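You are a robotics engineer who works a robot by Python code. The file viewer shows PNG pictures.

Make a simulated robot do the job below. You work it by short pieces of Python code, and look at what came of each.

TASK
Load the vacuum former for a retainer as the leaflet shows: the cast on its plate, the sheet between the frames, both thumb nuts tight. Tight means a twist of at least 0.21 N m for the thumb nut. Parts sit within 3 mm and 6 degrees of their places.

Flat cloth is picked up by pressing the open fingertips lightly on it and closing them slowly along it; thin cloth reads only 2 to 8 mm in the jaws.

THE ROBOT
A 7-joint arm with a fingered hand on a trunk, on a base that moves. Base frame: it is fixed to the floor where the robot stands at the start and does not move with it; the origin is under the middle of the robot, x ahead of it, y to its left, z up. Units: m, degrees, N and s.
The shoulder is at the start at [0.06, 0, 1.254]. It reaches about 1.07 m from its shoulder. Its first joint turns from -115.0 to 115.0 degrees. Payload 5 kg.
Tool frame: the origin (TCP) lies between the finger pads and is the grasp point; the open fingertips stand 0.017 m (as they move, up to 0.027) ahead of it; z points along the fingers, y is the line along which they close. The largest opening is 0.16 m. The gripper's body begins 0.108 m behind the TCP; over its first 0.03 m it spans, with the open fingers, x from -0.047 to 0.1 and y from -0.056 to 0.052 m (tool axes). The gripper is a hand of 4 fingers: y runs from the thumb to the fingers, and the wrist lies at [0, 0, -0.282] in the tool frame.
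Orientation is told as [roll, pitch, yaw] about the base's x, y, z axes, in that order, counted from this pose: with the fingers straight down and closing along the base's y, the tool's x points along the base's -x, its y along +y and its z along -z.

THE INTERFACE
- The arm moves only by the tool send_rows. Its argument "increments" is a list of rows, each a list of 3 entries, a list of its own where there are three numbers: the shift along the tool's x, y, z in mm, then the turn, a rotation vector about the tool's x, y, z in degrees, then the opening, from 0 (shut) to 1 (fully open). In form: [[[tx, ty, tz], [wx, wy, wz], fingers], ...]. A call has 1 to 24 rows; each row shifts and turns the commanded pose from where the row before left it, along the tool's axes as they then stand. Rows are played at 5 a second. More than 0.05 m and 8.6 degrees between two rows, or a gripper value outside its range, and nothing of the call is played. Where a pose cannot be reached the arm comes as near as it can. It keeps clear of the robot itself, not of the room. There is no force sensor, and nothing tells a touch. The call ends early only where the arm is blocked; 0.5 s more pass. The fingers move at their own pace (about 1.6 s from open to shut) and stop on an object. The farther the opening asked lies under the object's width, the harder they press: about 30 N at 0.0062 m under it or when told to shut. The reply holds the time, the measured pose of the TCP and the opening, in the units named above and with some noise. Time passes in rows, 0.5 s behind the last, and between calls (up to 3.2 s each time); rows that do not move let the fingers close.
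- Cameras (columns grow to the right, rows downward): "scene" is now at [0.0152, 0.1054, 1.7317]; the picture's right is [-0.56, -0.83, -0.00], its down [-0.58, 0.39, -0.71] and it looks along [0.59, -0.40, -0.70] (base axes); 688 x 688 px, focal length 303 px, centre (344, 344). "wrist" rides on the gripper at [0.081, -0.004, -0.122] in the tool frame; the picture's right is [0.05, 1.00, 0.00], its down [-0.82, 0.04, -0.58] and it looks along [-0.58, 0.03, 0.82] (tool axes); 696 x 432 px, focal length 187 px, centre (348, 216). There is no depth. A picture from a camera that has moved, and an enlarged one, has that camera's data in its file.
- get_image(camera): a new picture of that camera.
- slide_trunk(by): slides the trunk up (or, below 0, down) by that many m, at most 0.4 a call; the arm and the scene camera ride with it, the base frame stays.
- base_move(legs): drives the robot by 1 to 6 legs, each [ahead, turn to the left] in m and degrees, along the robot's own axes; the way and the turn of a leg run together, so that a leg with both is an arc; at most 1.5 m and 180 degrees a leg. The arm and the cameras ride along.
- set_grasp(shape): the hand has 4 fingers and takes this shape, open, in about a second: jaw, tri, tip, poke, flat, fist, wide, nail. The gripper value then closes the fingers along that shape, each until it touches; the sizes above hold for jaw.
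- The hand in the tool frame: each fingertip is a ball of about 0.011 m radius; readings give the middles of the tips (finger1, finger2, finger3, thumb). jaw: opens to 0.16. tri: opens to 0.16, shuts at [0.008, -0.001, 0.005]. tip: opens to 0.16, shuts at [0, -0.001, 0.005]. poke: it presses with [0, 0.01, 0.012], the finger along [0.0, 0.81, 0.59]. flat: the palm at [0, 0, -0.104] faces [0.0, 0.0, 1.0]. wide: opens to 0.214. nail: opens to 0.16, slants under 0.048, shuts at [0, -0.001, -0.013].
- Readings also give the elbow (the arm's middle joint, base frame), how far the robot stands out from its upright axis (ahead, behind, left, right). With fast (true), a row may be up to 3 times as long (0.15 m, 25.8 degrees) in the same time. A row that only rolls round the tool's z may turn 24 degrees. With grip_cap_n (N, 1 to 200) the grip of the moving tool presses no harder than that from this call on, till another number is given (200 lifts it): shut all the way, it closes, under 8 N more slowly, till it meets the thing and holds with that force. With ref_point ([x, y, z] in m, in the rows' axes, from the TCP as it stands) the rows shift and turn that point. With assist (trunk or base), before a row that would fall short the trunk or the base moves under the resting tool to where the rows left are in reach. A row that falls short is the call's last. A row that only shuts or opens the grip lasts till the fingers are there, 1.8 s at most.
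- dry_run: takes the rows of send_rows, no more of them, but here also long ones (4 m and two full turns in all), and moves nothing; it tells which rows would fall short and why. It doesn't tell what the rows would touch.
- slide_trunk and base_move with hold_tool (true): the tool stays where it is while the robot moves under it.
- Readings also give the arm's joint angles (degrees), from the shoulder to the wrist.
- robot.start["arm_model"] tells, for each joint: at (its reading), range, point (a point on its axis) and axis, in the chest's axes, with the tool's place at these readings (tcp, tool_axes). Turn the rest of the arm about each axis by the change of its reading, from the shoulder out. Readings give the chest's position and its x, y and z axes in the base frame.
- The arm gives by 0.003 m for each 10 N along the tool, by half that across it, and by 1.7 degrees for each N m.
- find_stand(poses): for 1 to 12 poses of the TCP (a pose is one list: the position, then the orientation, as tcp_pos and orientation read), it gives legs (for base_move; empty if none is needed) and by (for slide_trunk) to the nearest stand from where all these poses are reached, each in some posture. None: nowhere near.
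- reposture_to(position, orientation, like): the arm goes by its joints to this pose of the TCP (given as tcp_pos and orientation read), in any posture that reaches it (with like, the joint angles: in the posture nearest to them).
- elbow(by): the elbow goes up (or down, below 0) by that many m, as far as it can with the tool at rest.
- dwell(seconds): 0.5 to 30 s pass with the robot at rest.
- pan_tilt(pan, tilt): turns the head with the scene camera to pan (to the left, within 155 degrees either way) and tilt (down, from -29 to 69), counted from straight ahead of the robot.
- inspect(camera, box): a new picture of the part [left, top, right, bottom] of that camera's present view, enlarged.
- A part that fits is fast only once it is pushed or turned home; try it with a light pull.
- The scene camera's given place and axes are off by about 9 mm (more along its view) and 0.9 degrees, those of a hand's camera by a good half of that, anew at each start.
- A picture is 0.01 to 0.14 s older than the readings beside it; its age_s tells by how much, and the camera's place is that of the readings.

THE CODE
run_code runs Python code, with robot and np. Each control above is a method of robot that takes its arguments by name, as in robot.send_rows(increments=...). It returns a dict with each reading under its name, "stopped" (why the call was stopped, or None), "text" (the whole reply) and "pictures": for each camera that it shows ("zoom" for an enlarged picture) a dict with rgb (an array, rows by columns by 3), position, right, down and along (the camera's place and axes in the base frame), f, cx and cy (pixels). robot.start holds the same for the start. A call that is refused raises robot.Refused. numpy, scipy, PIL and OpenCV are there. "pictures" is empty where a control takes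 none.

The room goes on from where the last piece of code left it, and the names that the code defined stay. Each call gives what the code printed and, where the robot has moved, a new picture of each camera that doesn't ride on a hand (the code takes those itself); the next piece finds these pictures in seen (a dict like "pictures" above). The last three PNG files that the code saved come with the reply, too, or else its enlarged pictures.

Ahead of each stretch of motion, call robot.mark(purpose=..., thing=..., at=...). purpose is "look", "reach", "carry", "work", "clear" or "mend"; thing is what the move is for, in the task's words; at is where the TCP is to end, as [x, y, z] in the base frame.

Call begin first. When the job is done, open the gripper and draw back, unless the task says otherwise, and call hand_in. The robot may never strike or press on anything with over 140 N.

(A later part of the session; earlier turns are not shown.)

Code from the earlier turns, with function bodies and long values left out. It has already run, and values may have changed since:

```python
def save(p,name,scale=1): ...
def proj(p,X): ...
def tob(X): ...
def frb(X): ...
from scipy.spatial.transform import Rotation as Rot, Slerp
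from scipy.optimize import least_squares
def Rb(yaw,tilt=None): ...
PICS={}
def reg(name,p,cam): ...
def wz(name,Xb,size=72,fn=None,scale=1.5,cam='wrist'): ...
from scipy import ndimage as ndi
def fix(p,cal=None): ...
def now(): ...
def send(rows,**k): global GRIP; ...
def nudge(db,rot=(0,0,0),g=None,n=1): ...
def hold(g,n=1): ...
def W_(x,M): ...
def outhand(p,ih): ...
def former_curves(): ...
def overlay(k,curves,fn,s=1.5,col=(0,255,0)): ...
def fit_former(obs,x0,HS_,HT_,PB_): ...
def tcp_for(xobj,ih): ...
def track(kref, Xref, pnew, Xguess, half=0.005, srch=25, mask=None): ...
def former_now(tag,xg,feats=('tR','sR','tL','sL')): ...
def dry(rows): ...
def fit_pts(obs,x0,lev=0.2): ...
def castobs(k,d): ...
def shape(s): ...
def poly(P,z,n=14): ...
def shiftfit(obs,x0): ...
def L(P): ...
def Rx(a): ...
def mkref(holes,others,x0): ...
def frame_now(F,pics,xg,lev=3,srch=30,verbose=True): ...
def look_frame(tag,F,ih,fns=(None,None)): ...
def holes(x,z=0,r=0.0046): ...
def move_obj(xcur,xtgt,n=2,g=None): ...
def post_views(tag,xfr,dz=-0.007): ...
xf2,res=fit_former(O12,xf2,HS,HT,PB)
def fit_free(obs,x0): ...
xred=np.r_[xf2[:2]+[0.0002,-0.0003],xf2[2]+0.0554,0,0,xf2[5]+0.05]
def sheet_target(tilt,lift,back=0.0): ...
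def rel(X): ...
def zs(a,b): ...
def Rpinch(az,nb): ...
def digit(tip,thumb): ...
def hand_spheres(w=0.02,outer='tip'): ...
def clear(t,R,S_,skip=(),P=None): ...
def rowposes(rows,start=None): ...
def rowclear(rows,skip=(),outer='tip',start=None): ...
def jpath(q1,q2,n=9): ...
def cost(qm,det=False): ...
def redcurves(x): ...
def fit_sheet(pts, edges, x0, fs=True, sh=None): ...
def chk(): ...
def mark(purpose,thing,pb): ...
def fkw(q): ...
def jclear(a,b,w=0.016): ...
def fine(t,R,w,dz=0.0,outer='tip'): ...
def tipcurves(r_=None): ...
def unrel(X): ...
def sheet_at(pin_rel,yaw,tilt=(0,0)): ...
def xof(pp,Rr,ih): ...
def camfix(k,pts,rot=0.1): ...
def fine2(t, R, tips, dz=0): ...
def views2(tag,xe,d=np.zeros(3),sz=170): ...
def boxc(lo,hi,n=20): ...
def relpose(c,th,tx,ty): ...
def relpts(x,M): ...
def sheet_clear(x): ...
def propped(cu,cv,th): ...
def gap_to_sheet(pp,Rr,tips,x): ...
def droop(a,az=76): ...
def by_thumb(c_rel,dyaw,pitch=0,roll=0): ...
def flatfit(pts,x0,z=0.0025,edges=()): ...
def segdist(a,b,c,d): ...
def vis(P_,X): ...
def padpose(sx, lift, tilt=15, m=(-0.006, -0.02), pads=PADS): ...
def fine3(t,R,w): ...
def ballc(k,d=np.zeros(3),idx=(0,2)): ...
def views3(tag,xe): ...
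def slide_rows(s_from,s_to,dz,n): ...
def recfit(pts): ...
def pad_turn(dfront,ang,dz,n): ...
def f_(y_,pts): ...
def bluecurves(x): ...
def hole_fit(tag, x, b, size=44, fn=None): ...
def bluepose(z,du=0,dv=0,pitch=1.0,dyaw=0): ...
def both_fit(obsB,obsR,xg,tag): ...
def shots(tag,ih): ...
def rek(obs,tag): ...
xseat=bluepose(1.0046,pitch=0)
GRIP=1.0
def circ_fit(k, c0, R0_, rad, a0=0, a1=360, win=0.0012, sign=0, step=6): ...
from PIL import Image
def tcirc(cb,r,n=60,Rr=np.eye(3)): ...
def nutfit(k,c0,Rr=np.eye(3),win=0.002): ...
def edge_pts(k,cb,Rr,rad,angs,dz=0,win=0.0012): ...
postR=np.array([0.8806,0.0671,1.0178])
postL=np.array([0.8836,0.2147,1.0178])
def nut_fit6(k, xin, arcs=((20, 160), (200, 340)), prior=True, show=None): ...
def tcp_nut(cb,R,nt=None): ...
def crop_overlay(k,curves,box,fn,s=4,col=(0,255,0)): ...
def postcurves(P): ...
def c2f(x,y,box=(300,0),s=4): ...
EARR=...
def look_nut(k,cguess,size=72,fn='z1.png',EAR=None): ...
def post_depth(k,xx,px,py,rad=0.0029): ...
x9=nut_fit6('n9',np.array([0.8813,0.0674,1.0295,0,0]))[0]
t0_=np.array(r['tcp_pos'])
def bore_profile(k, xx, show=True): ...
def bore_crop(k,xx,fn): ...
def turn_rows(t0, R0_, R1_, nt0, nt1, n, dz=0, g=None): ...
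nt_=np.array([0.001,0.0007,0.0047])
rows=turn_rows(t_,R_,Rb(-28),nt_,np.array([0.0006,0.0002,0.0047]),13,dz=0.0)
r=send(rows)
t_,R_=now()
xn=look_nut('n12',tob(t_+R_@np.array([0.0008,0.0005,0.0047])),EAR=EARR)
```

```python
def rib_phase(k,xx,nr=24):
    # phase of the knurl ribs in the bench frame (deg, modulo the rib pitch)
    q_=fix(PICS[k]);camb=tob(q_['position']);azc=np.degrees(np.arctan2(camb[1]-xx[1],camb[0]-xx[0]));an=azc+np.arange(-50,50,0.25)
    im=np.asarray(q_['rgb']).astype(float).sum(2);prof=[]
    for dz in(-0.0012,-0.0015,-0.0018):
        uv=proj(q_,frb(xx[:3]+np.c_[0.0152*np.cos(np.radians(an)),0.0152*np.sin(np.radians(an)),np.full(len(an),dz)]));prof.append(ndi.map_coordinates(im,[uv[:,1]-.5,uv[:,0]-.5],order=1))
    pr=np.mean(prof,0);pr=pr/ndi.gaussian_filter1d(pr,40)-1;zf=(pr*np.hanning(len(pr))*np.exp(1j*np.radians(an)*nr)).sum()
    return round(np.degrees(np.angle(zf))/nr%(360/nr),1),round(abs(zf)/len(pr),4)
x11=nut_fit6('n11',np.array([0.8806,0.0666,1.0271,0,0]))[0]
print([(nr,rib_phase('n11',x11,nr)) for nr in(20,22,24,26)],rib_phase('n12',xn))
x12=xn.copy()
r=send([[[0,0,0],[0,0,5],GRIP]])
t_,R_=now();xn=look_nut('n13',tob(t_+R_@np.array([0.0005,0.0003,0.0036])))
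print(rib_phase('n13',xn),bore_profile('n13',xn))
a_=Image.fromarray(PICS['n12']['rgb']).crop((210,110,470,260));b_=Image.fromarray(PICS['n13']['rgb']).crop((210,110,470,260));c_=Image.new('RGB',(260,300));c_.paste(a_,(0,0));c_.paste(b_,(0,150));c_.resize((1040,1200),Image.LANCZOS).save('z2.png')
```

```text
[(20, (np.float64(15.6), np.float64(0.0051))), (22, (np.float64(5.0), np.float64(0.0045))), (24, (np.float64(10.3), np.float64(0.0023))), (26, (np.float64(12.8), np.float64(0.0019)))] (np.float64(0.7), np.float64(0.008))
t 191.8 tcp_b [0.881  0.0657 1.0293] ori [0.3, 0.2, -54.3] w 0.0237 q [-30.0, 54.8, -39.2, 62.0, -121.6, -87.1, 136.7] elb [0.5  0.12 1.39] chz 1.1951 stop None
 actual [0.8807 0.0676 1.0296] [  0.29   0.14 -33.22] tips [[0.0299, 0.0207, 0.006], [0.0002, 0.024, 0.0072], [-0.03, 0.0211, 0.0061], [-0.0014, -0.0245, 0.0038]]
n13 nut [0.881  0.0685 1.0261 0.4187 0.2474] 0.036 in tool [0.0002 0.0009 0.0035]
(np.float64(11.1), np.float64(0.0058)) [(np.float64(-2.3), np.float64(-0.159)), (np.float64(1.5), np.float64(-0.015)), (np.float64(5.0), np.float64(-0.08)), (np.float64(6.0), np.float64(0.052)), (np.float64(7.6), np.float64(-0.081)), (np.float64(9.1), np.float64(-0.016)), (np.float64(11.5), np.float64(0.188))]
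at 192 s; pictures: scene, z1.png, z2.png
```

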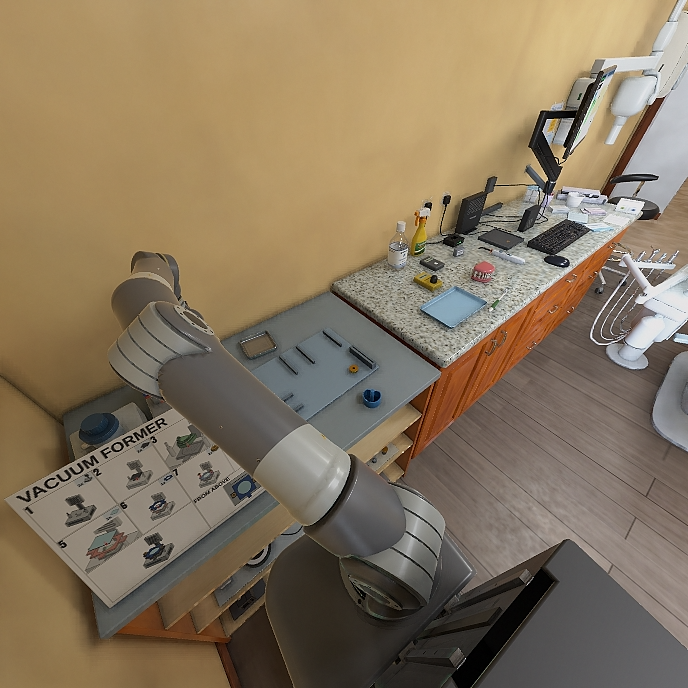

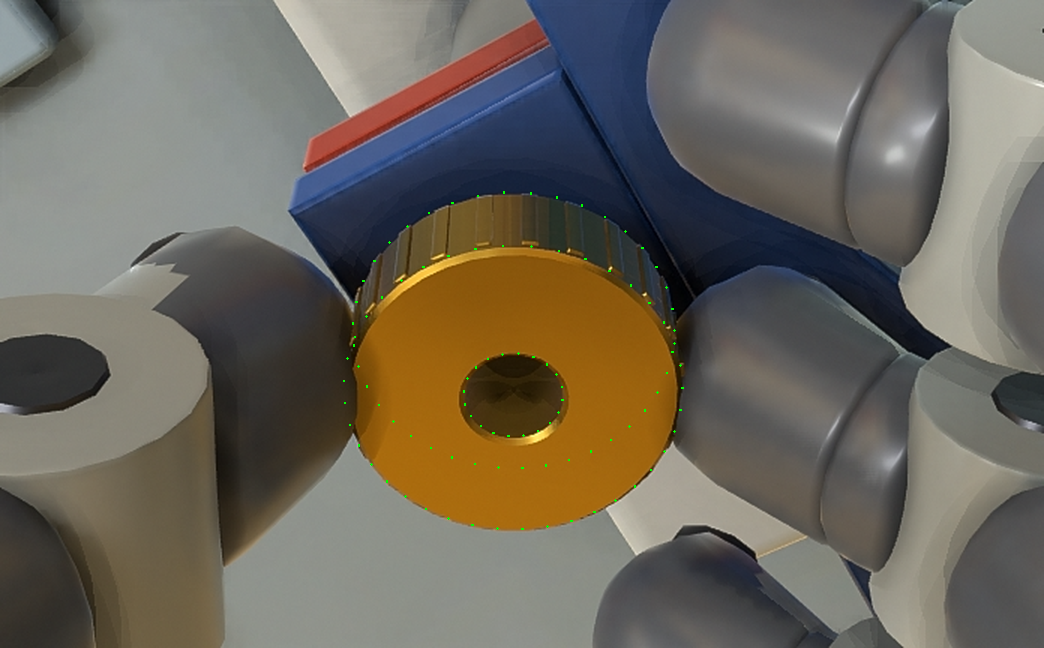

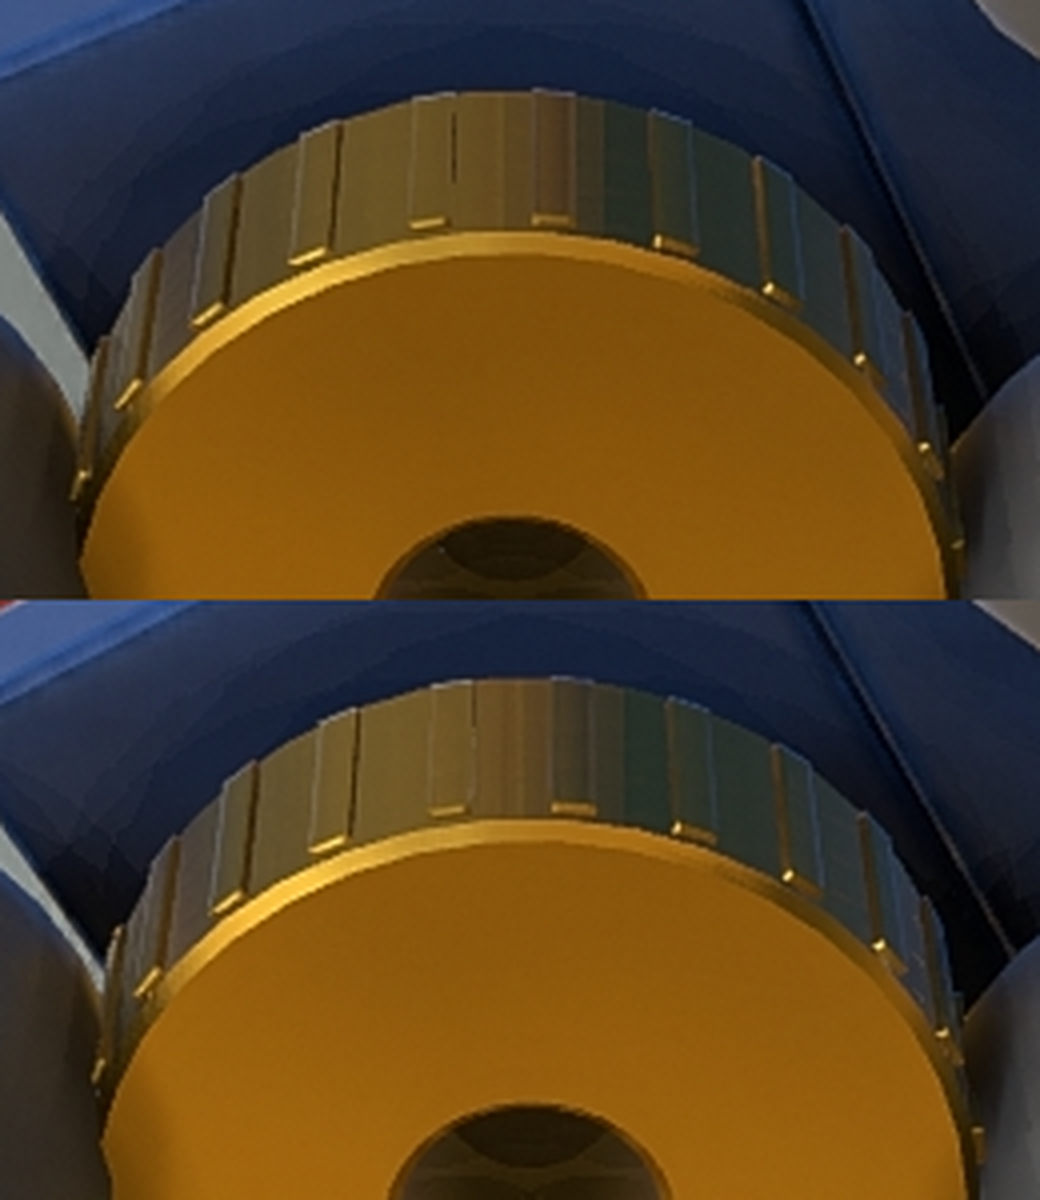

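```python
def roll(a,g): return [[[0,0,0],[0,0,float(x)],g] for x in a]
def stroke(ang=118,gop=0.24,gcl=0.15,down=0.0,nh=1,side=(0,0),fwd=None):
    # open, roll back, pinch, turn clockwise; the small step down (mm) goes into the opening row
    w_=np.array([.15,.2,.2,.2,.15,.1]);fwd=ang if fwd is None else fwd
    return [[[side[0],side[1],down],[0,0,0],gop]]+roll(-ang*w_,gop)+hold(gcl,nh)+roll(fwd*w_,gcl)
rows=stroke(118)
r=send(rows[:7]);t_,R_=now();xn=look_nut('n14',tob(t_+R_@np.array([0.0,0.0,0.003])),EAR=EARR);print(rib_phase('n14',xn),bore_profile('n14',xn))
r=send(rows[7:]);t_,R_=now();xn=look_nut('n15',tob(t_+R_@np.array([0.0003,0.0005,0.0035])),fn='z2.png');print(rib_phase('n15',xn),bore_profile('n15',xn))
```

```text
t 194.5 tcp_b [0.881  0.0689 1.028 ] ori [0.3, 0.1, 64.0] w 0.0391 q [-21.2, 51.0, -20.2, 61.4, -139.4, -83.5, 25.1] elb [0.5  0.08 1.41] chz 1.1932 stop None
 actual [0.8811 0.0677 1.0298] [ 0.31  0.09 85.13] tips [[0.0295, 0.0287, 0.0061], [0.0004, 0.0294, 0.006], [-0.0302, 0.0296, 0.0061], [0.0003, -0.0318, 0.0044]]
n14 nut [ 0.881   0.0671  1.0274 -0.3366  0.185 ] 0.062 in tool [0.0005 0.     0.0024]
(np.float64(7.9), np.float64(0.0047)) [(np.float64(-2.3), np.float64(-0.194)), (np.float64(1.5), np.float64(-0.017)), (np.float64(5.0), np.float64(-0.049)), (np.float64(5.5), np.float64(-0.025)), (np.float64(6.0), np.float64(0.044)), (np.float64(7.5), np.float64(-0.079)), (np.float64(11.5), np.float64(0.181))]
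t 197.0 tcp_b [0.8807 0.0664 1.0291] ori [0.1, 0.2, -54.1] w 0.0261 q [-34.7, 59.1, -51.1, 61.7, -109.2, -91.8, 134.0] elb [0.5  0.15 1.37] chz 1.1942 stop None
 actual [0.8806 0.0675 1.0291] [  0.15   0.25 -33.05] tips [[0.0303, 0.0215, 0.0049], [-0.0003, 0.0242, 0.0071], [-0.03, 0.0211, 0.0051], [-0.0004, -0.0254, 0.0038]]
n15 nut [0.8808 0.068  1.026  0.278  0.2894] 0.044 in tool [0.     0.0005 0.003 ]
(np.float64(1.3), np.float64(0.0068)) [(np.float64(-2.3), np.float64(-0.156)), (np.float64(4.7), np.float64(-0.084)), (np.float64(6.0), np.float64(0.049)), (np.float64(7.3), np.float64(-0.052)), (np.float64(9.1), np.float64(-0.023)), (np.float64(11.5), np.float64(0.178))]
at 197 s; pictures: scene, z1.png, z2.png
```

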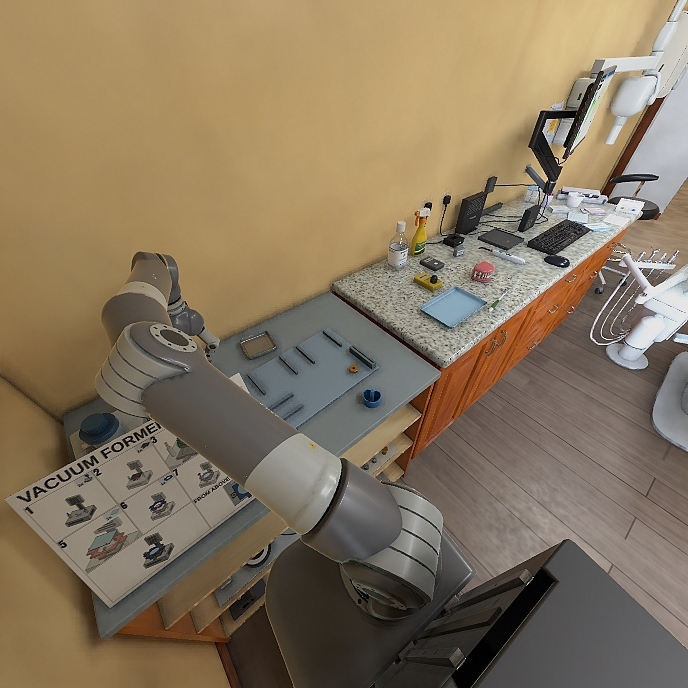

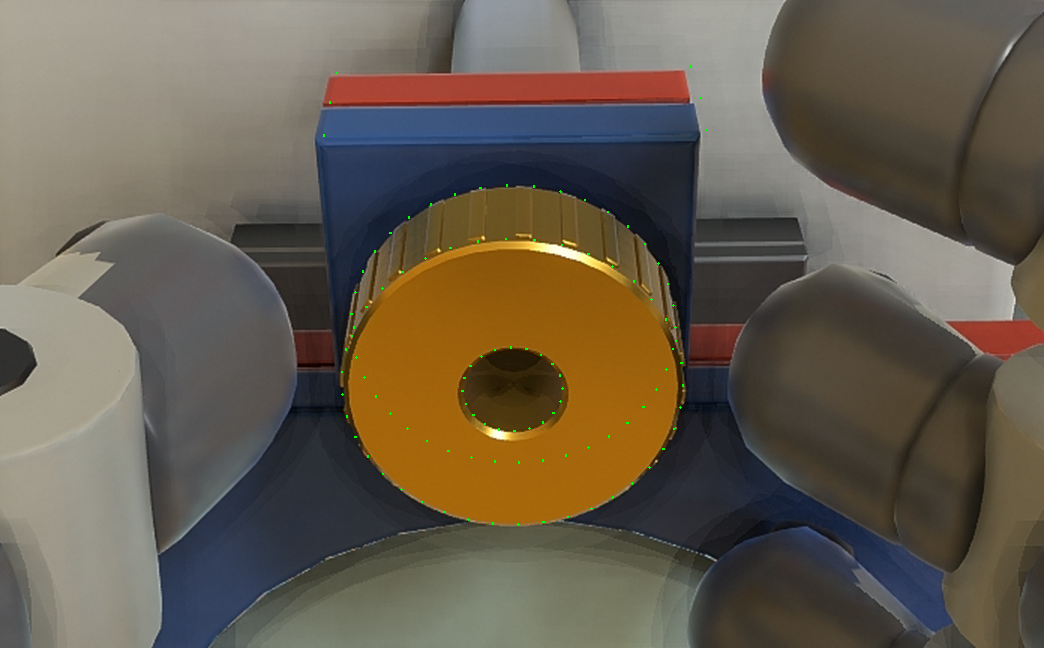

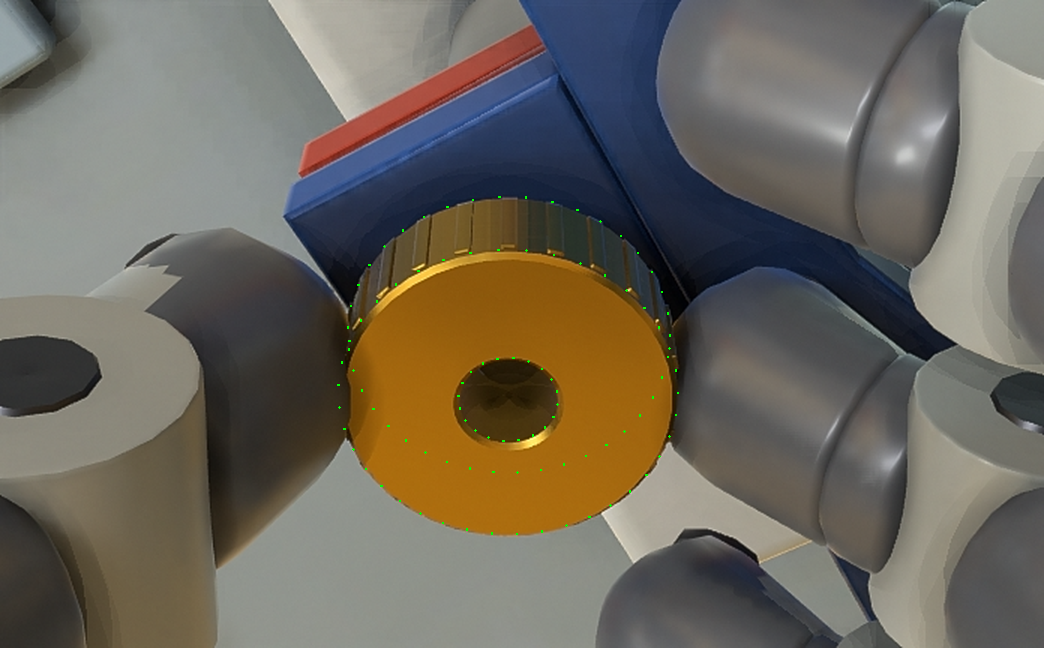

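```python
def stroke(ang=118,gop=0.235,gcl=0.15,down=0.0,nh=1,side=(0,0),fwd=None):
    w_=np.full(5,.2);fwd=ang if fwd is None else fwd
    return [[[side[0],side[1],down],[0,0,0],gop]]+roll(-ang*w_,gop)+hold(gcl,nh)+roll(fwd*w_,gcl)
NS=2
for i_ in range(2):
    r=send(stroke()+stroke());NS+=2
    t_,R_=now();xn=look_nut('n16',tob(t_+R_@np.array([0.0003,0.0005,0.004])));print(NS,rib_phase('n16',xn),[(float(a),float(b)) for a,b in bore_profile('n16',xn)])
    if r['elbow'][2]<1.32 or r['stopped']: break
bore_crop('n16',xn,'z2.png')
```

```text
t 206.3 tcp_b [0.881  0.0665 1.0292] ori [-0.1, 0.3, -54.5] w 0.0243 q [-36.1, 61.0, -55.3, 61.3, -104.6, -94.0, 134.0] elb [0.5  0.16 1.36] chz 1.1947 stop None
 actual [0.8811 0.0678 1.0288] [ -0.09   0.24 -33.27] tips [[0.0303, 0.0215, 0.0049], [-0.0003, 0.0242, 0.0071], [-0.0299, 0.0208, 0.0066], [-0.0004, -0.0254, 0.0038]]
n16 nut [0.8811 0.0681 1.0247 0.1108 0.1447] 0.036 in tool [0.0002 0.0002 0.004 ]
4 (np.float64(12.6), np.float64(0.0045)) [(-2.4, -0.168), (3.8, -0.073), (6.0, 0.032), (6.8, -0.022), (8.4, 0.033), (9.2, -0.065), (10.3, 0.022), (11.1, -0.017), (11.6, 0.148)]
t 215.8 tcp_b [0.8806 0.0663 1.0296] ori [0.1, 0.0, -54.7] w 0.0247 q [-36.1, 60.4, -54.9, 61.8, -105.3, -93.3, 133.8] elb [0.5  0.15 1.37] chz 1.1946 stop None
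 actual [0.8807 0.0674 1.0287] [  0.18   0.05 -33.39] tips [[0.0306, 0.0205, 0.0055], [-0.0003, 0.0242, 0.0071], [-0.0299, 0.0195, 0.0052], [-0.0003, -0.0243, 0.0043]]
n16 nut [0.8811 0.0678 1.0235 0.013  0.2036] 0.049 in tool [-0.      0.0006  0.0052]
6 (np.float64(2.6), np.float64(0.0078)) [(-2.3, -0.149), (-0.4, -0.015), (2.9, -0.069), (3.1, -0.069), (5.4, 0.066), (6.7, -0.022), (7.7, 0.044), (8.0, 0.046), (9.1, -0.081)]
at 216 s; pictures: scene, z1.png, z2.png
```

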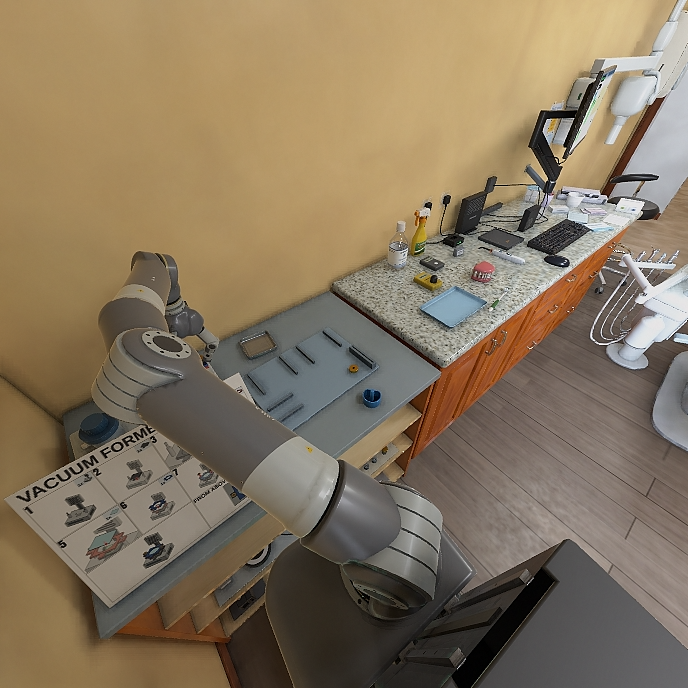

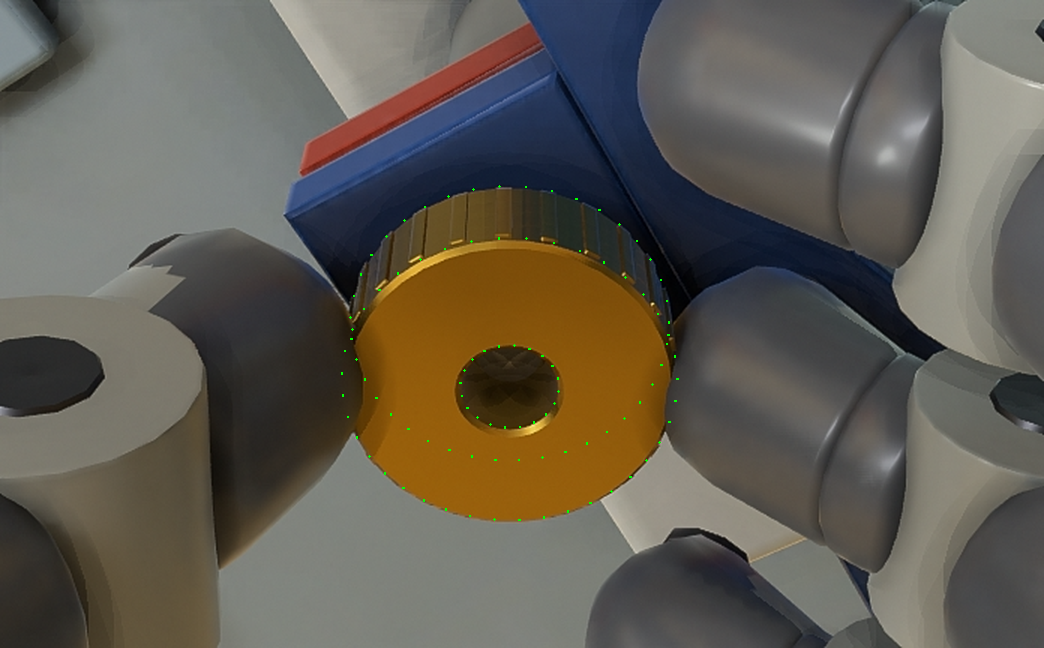

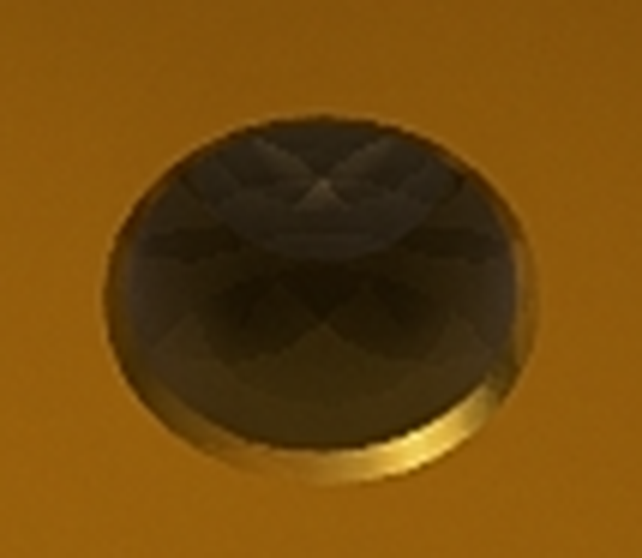

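```python
def rep(k,zt=0.005,fn='z1.png'):
    t_,R_=now();xx_=look_nut(k,tob(t_+R_@np.array([0.0002,0.0004,zt])),fn=fn);print('  ',NS,[float(a) for a in rib_phase(k,xx_)],[(float(a),float(b)) for a,b in bore_profile(k,xx_) if abs(b)>0.035]);return xx_
for i_ in range(3):
    r=send(stroke(down=0.55)+stroke(down=0.55));NS+=2
    xn=rep('n17')
    if r['elbow'][2]<1.32 or r['stopped']: break
bore_crop('n17',xn,'z2.png');wz('n17w',xn[:3]-[0,0,0.02],size=260,fn='z3.png')
```

```text
t 224.9 tcp_b [0.8803 0.0666 1.0264] ori [-0.1, 0.1, -54.6] w 0.0252 q [-36.6, 61.1, -56.2, 61.7, -104.0, -94.1, 133.9] elb [0.5  0.16 1.36] chz 1.1922 stop None
 actual [0.8803 0.068  1.0282] [ -0.13   0.11 -33.37] tips [[0.03, 0.0216, 0.0062], [-0.0001, 0.0249, 0.0068], [-0.0291, 0.0201, 0.0056], [-0.0003, -0.0243, 0.0043]]
n17 nut [ 0.8811  0.0686  1.0244  0.2335 -0.0632] 0.044 in tool [-0.0003  0.0009  0.0038]
   8 [1.8, 0.0059] [(-2.4, -0.158), (2.4, -0.078), (4.6, 0.165), (7.4, 0.036), (9.1, -0.083)]
t 234.3 tcp_b [0.8806 0.0673 1.0261] ori [0.3, 0.2, -54.5] w 0.0264 q [-35.6, 60.0, -53.4, 62.0, -106.7, -92.4, 133.6] elb [0.5  0.15 1.37] chz 1.1946 stop None
 actual [0.8811 0.0683 1.0276] [  0.24   0.19 -33.29] tips [[0.03, 0.0216, 0.0062], [-0.0004, 0.0241, 0.0068], [-0.0303, 0.0216, 0.0059], [0.0004, -0.0263, 0.0044]]
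n17 nut [ 0.8816  0.0682  1.0231 -0.01    0.0506] 0.055 in tool [-0.0004  0.0002  0.0044]
   10 [11.9, 0.0065] [(-2.4, -0.156), (1.5, -0.069), (3.9, 0.178), (9.2, -0.086), (11.6, 0.048)]
t 241.8 tcp_b [0.8736 0.0589 1.0288] ori [-0.2, -1.4, -52.4] w 0.0283 q [-37.8, 59.9, -56.5, 64.8, -106.1, -90.9, 129.5] elb [0.49 0.16 1.37] chz 1.1933 stop None
 actual [0.8735 0.0617 1.03  ] [ -0.38  -1.28 -31.37] tips [[0.03, 0.0216, 0.0062], [0.0004, 0.0221, 0.0061], [-0.0308, 0.0199, 0.006], [-0.0005, -0.0357, 0.0063]]
n17 nut [ 0.875   0.0579  1.0235 -0.7253 -2.7042] 0.27 in tool [-0.0025  0.0001  0.0057]
   12 [14.9, 0.0228] []
at 242 s; pictures: scene, z1.png, z2.png, z3.png
```

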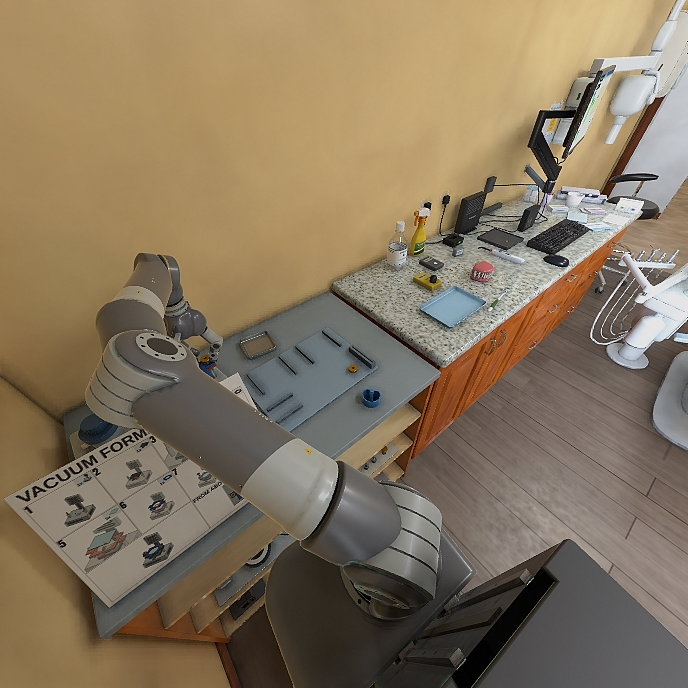

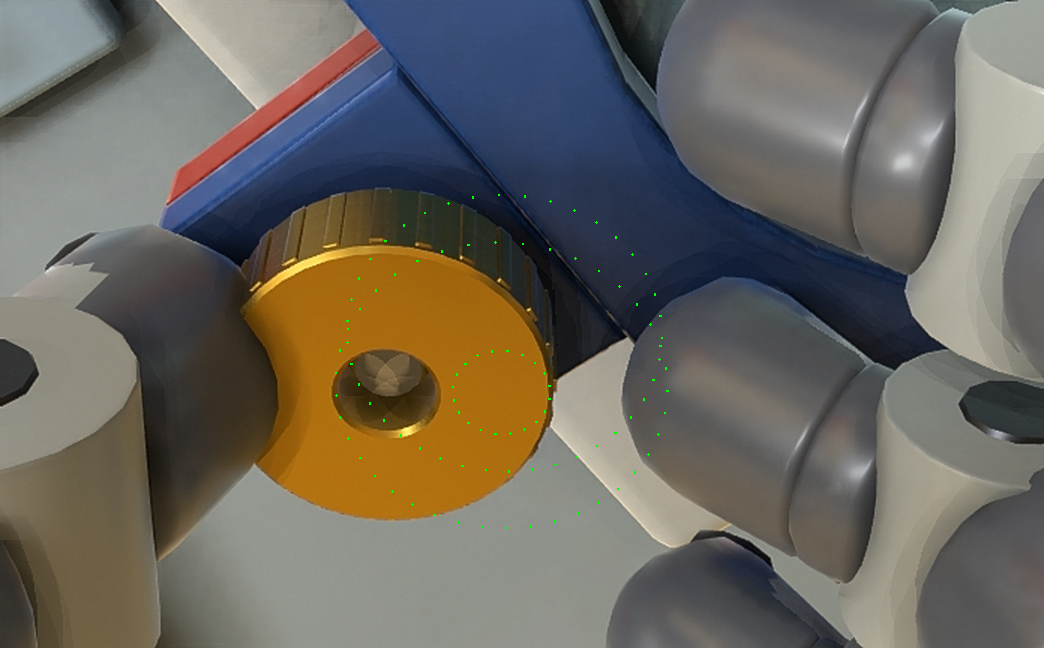

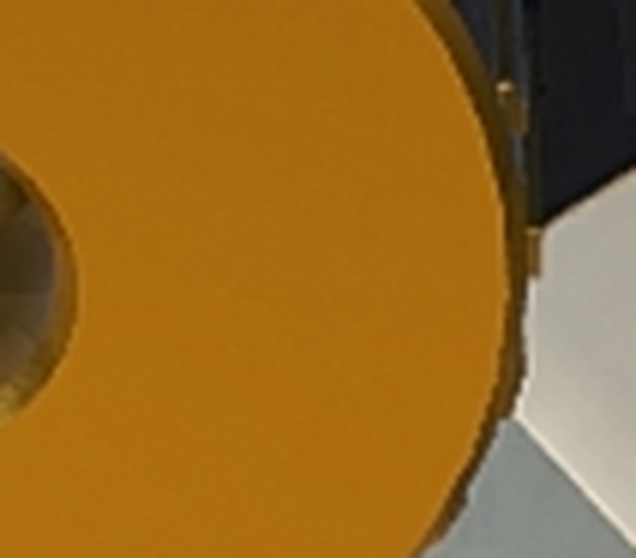

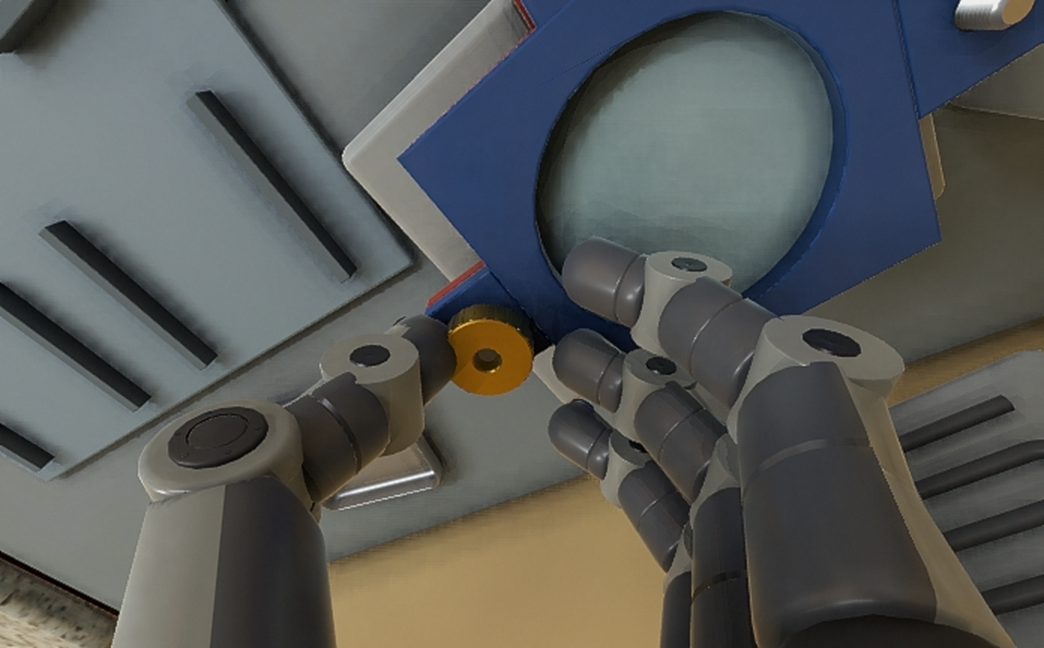

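```python
print(r['text'])
p_=robot.get_image(camera='wrist')['pictures']['wrist'];reg('m0',p_,'w')
overlay('m0',bluecurves(xseat)+[tcirc(postR,.004),tcirc(postL,.004)],'z1.png',s=2)
p_=robot.inspect(camera='scene',box=[150,300,265,415])['pictures']['zoom'];reg('m0s',p_,'s');save(p_,'z2.png',1.5)
wz('m1',np.array([0.87,0.11,1.005]),size=130,fn='z3.png')
```

```text
time: 241.8
tcp_pos: [0.8358, -0.261, 1.0288]
orientation: [-0.2, -1.4, -52.4]
grip_width: 0.0283
shape: jaw
fingertips: [[0.03, 0.0216, 0.0062], [0.0004, 0.0221, 0.0061], [-0.0308, 0.0199, 0.006], [-0.0005, -0.0357, 0.0063]]
joint angles: [-37.8, 59.9, -56.5, 64.8, -106.1, -90.9, 129.5]
elbow: [0.5187, -0.0246, 1.3731]
joints allow a turn about the tool's z of: [40.0, -320.0]
trunk travel left (down, up): [-0.803, 0.187]
robot x, y, heading: [0.1182, -0.0295, -27.6]
stands out: [0.811, 0.302, 0.345, 0.345]
chest position: [0.1167, -0.0285, 1.1933]
chest axes: [[0.8883, -0.4592, 0.0022], [0.4592, 0.8883, 0.0009], [-0.0024, 0.0003, 1.0]]
head pan, tilt: [-34.2, 44.5]
at 242 s; pictures: z1.png, z2.png, z3.png
```

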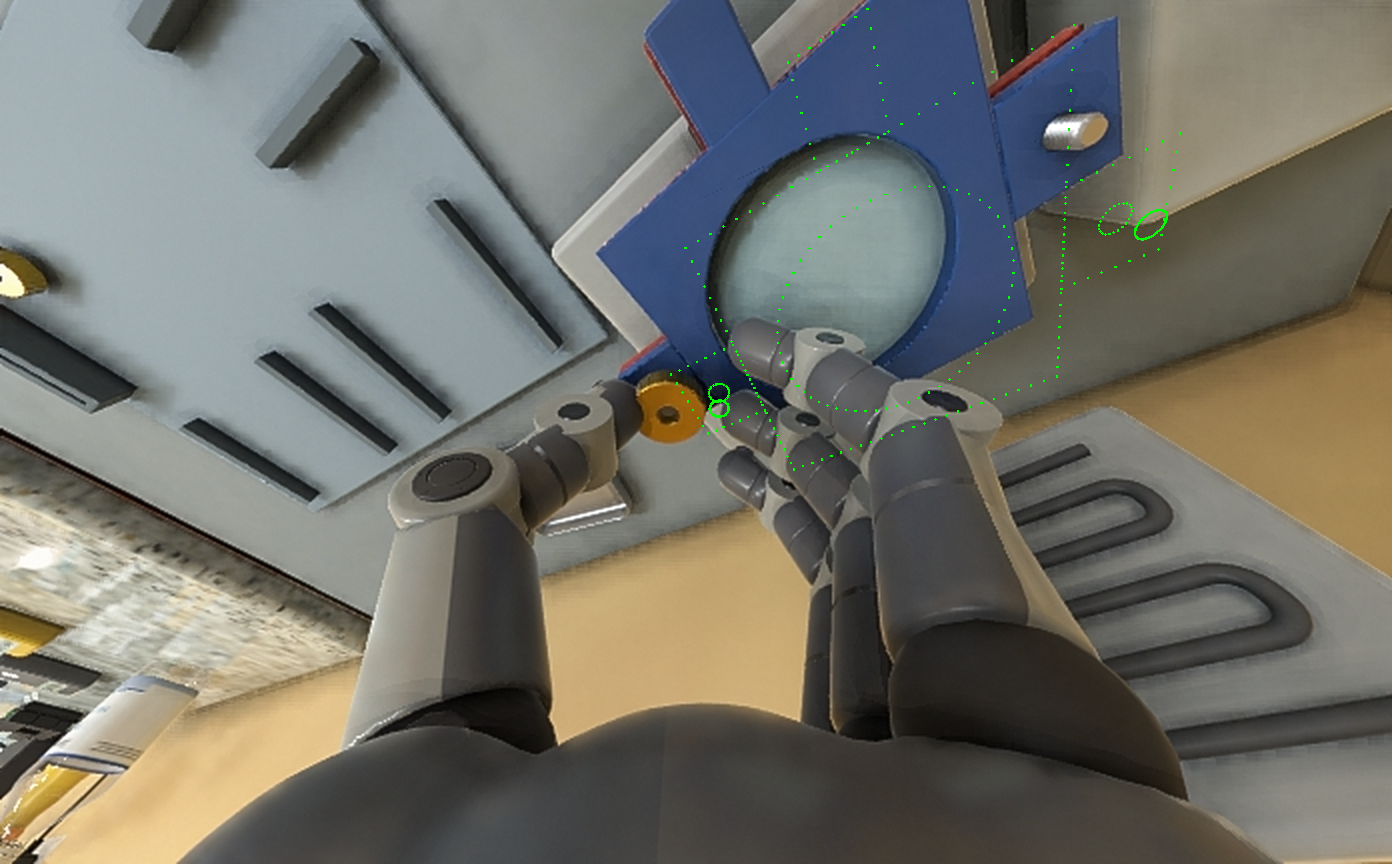

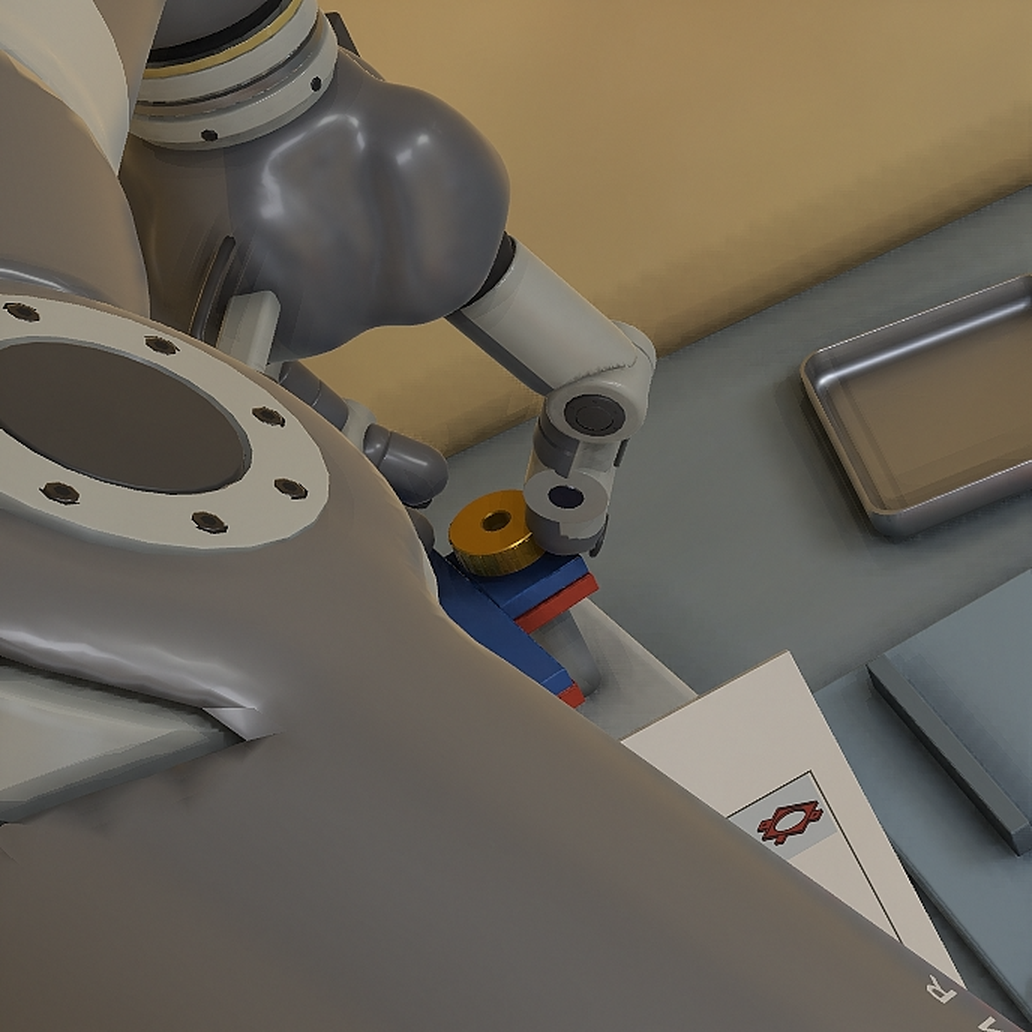

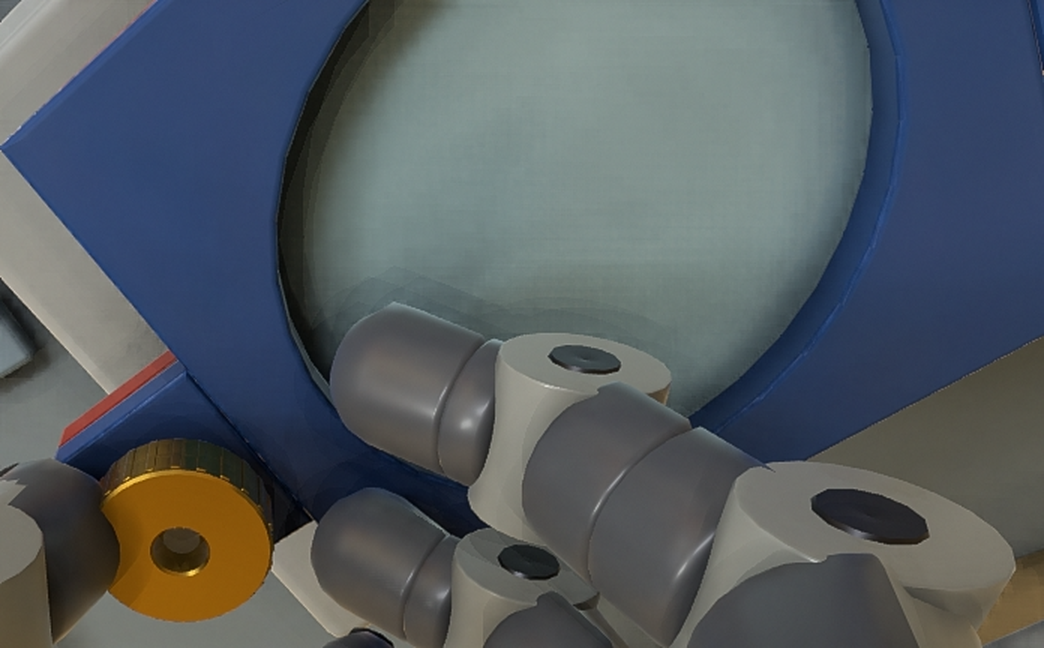

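```python
print(xf2,xred)
ob_=[((-.059,-.059,0),597,255),((.059,.059,0),1032,317),((-.018,.0885,0),1116,17),((.018,.0885,0),1123,155),((-.0875,-.011,0),645,36),((0,0.074,0.0132),1095,129),((0,-0.074,0.0165),667,414),((-.059,-.011,0),708,148),((.018,.059,0),1015,220)]
q_=fix(PICS['m0'])
so=least_squares(lambda x:np.concatenate([proj(q_,W_(x,[M]))*2-[u,v] for M,u,v in ob_]),xseat,x_scale=[1e-3]*3+[1]*3);xm=so.x;print(xm,so.fun.round(1))
so2=least_squares(lambda x:np.concatenate([proj(q_,W_(np.r_[x[:3],0,0,x[3]],[M]))*2-[u,v] for M,u,v in ob_]),np.r_[xseat[:3],0],x_scale=[1e-3]*3+[1]);print(so2.x,so2.fun.round(1))
heater=lambda x:[W_(x,np.array([[0.075,v_,z_] for v_,z_ in np.r_[np.linspace((-.056,.0365),(.056,.0365),20),np.linspace((.056,.0365),(.056,.1425),20),np.linspace((.056,.1425),(-.056,.1425),20),np.linspace((-.056,.1425),(-.056,.0365),20)]]))]
overlay('m0',bluecurves(xm)+heater(xm),'z1.png',s=2)
p_=robot.get_image(camera='scene')['pictures']['scene'];save(p_,'z2.png',2)
```

```text
[ 0.8824  0.1414  0.9409 -0.0669 -0.0931 -1.1762] [ 0.8826  0.1411  0.9963  0.      0.     -1.1262]
[ 0.8576  0.123   1.0081 -0.3293  2.1671  8.1734] [-1.7 -2.2  0.9  0.  -0.4 -1.2 -2.2 -0.  -0.5  1.7  2.8  0.9  1.7 -0.4
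  0.5 -0.4 -1.1  1.1]
[0.8573 0.1228 1.0081 8.0702] [-1.2 -4.4  4.4  2.5 -2.7 -0.6 -0.4  0.3 -0.   3.7  2.1 -0.8 -0.5 -2.
 -0.6 -1.  -0.2  1.6]
at 242 s; pictures: z1.png, z2.png
```

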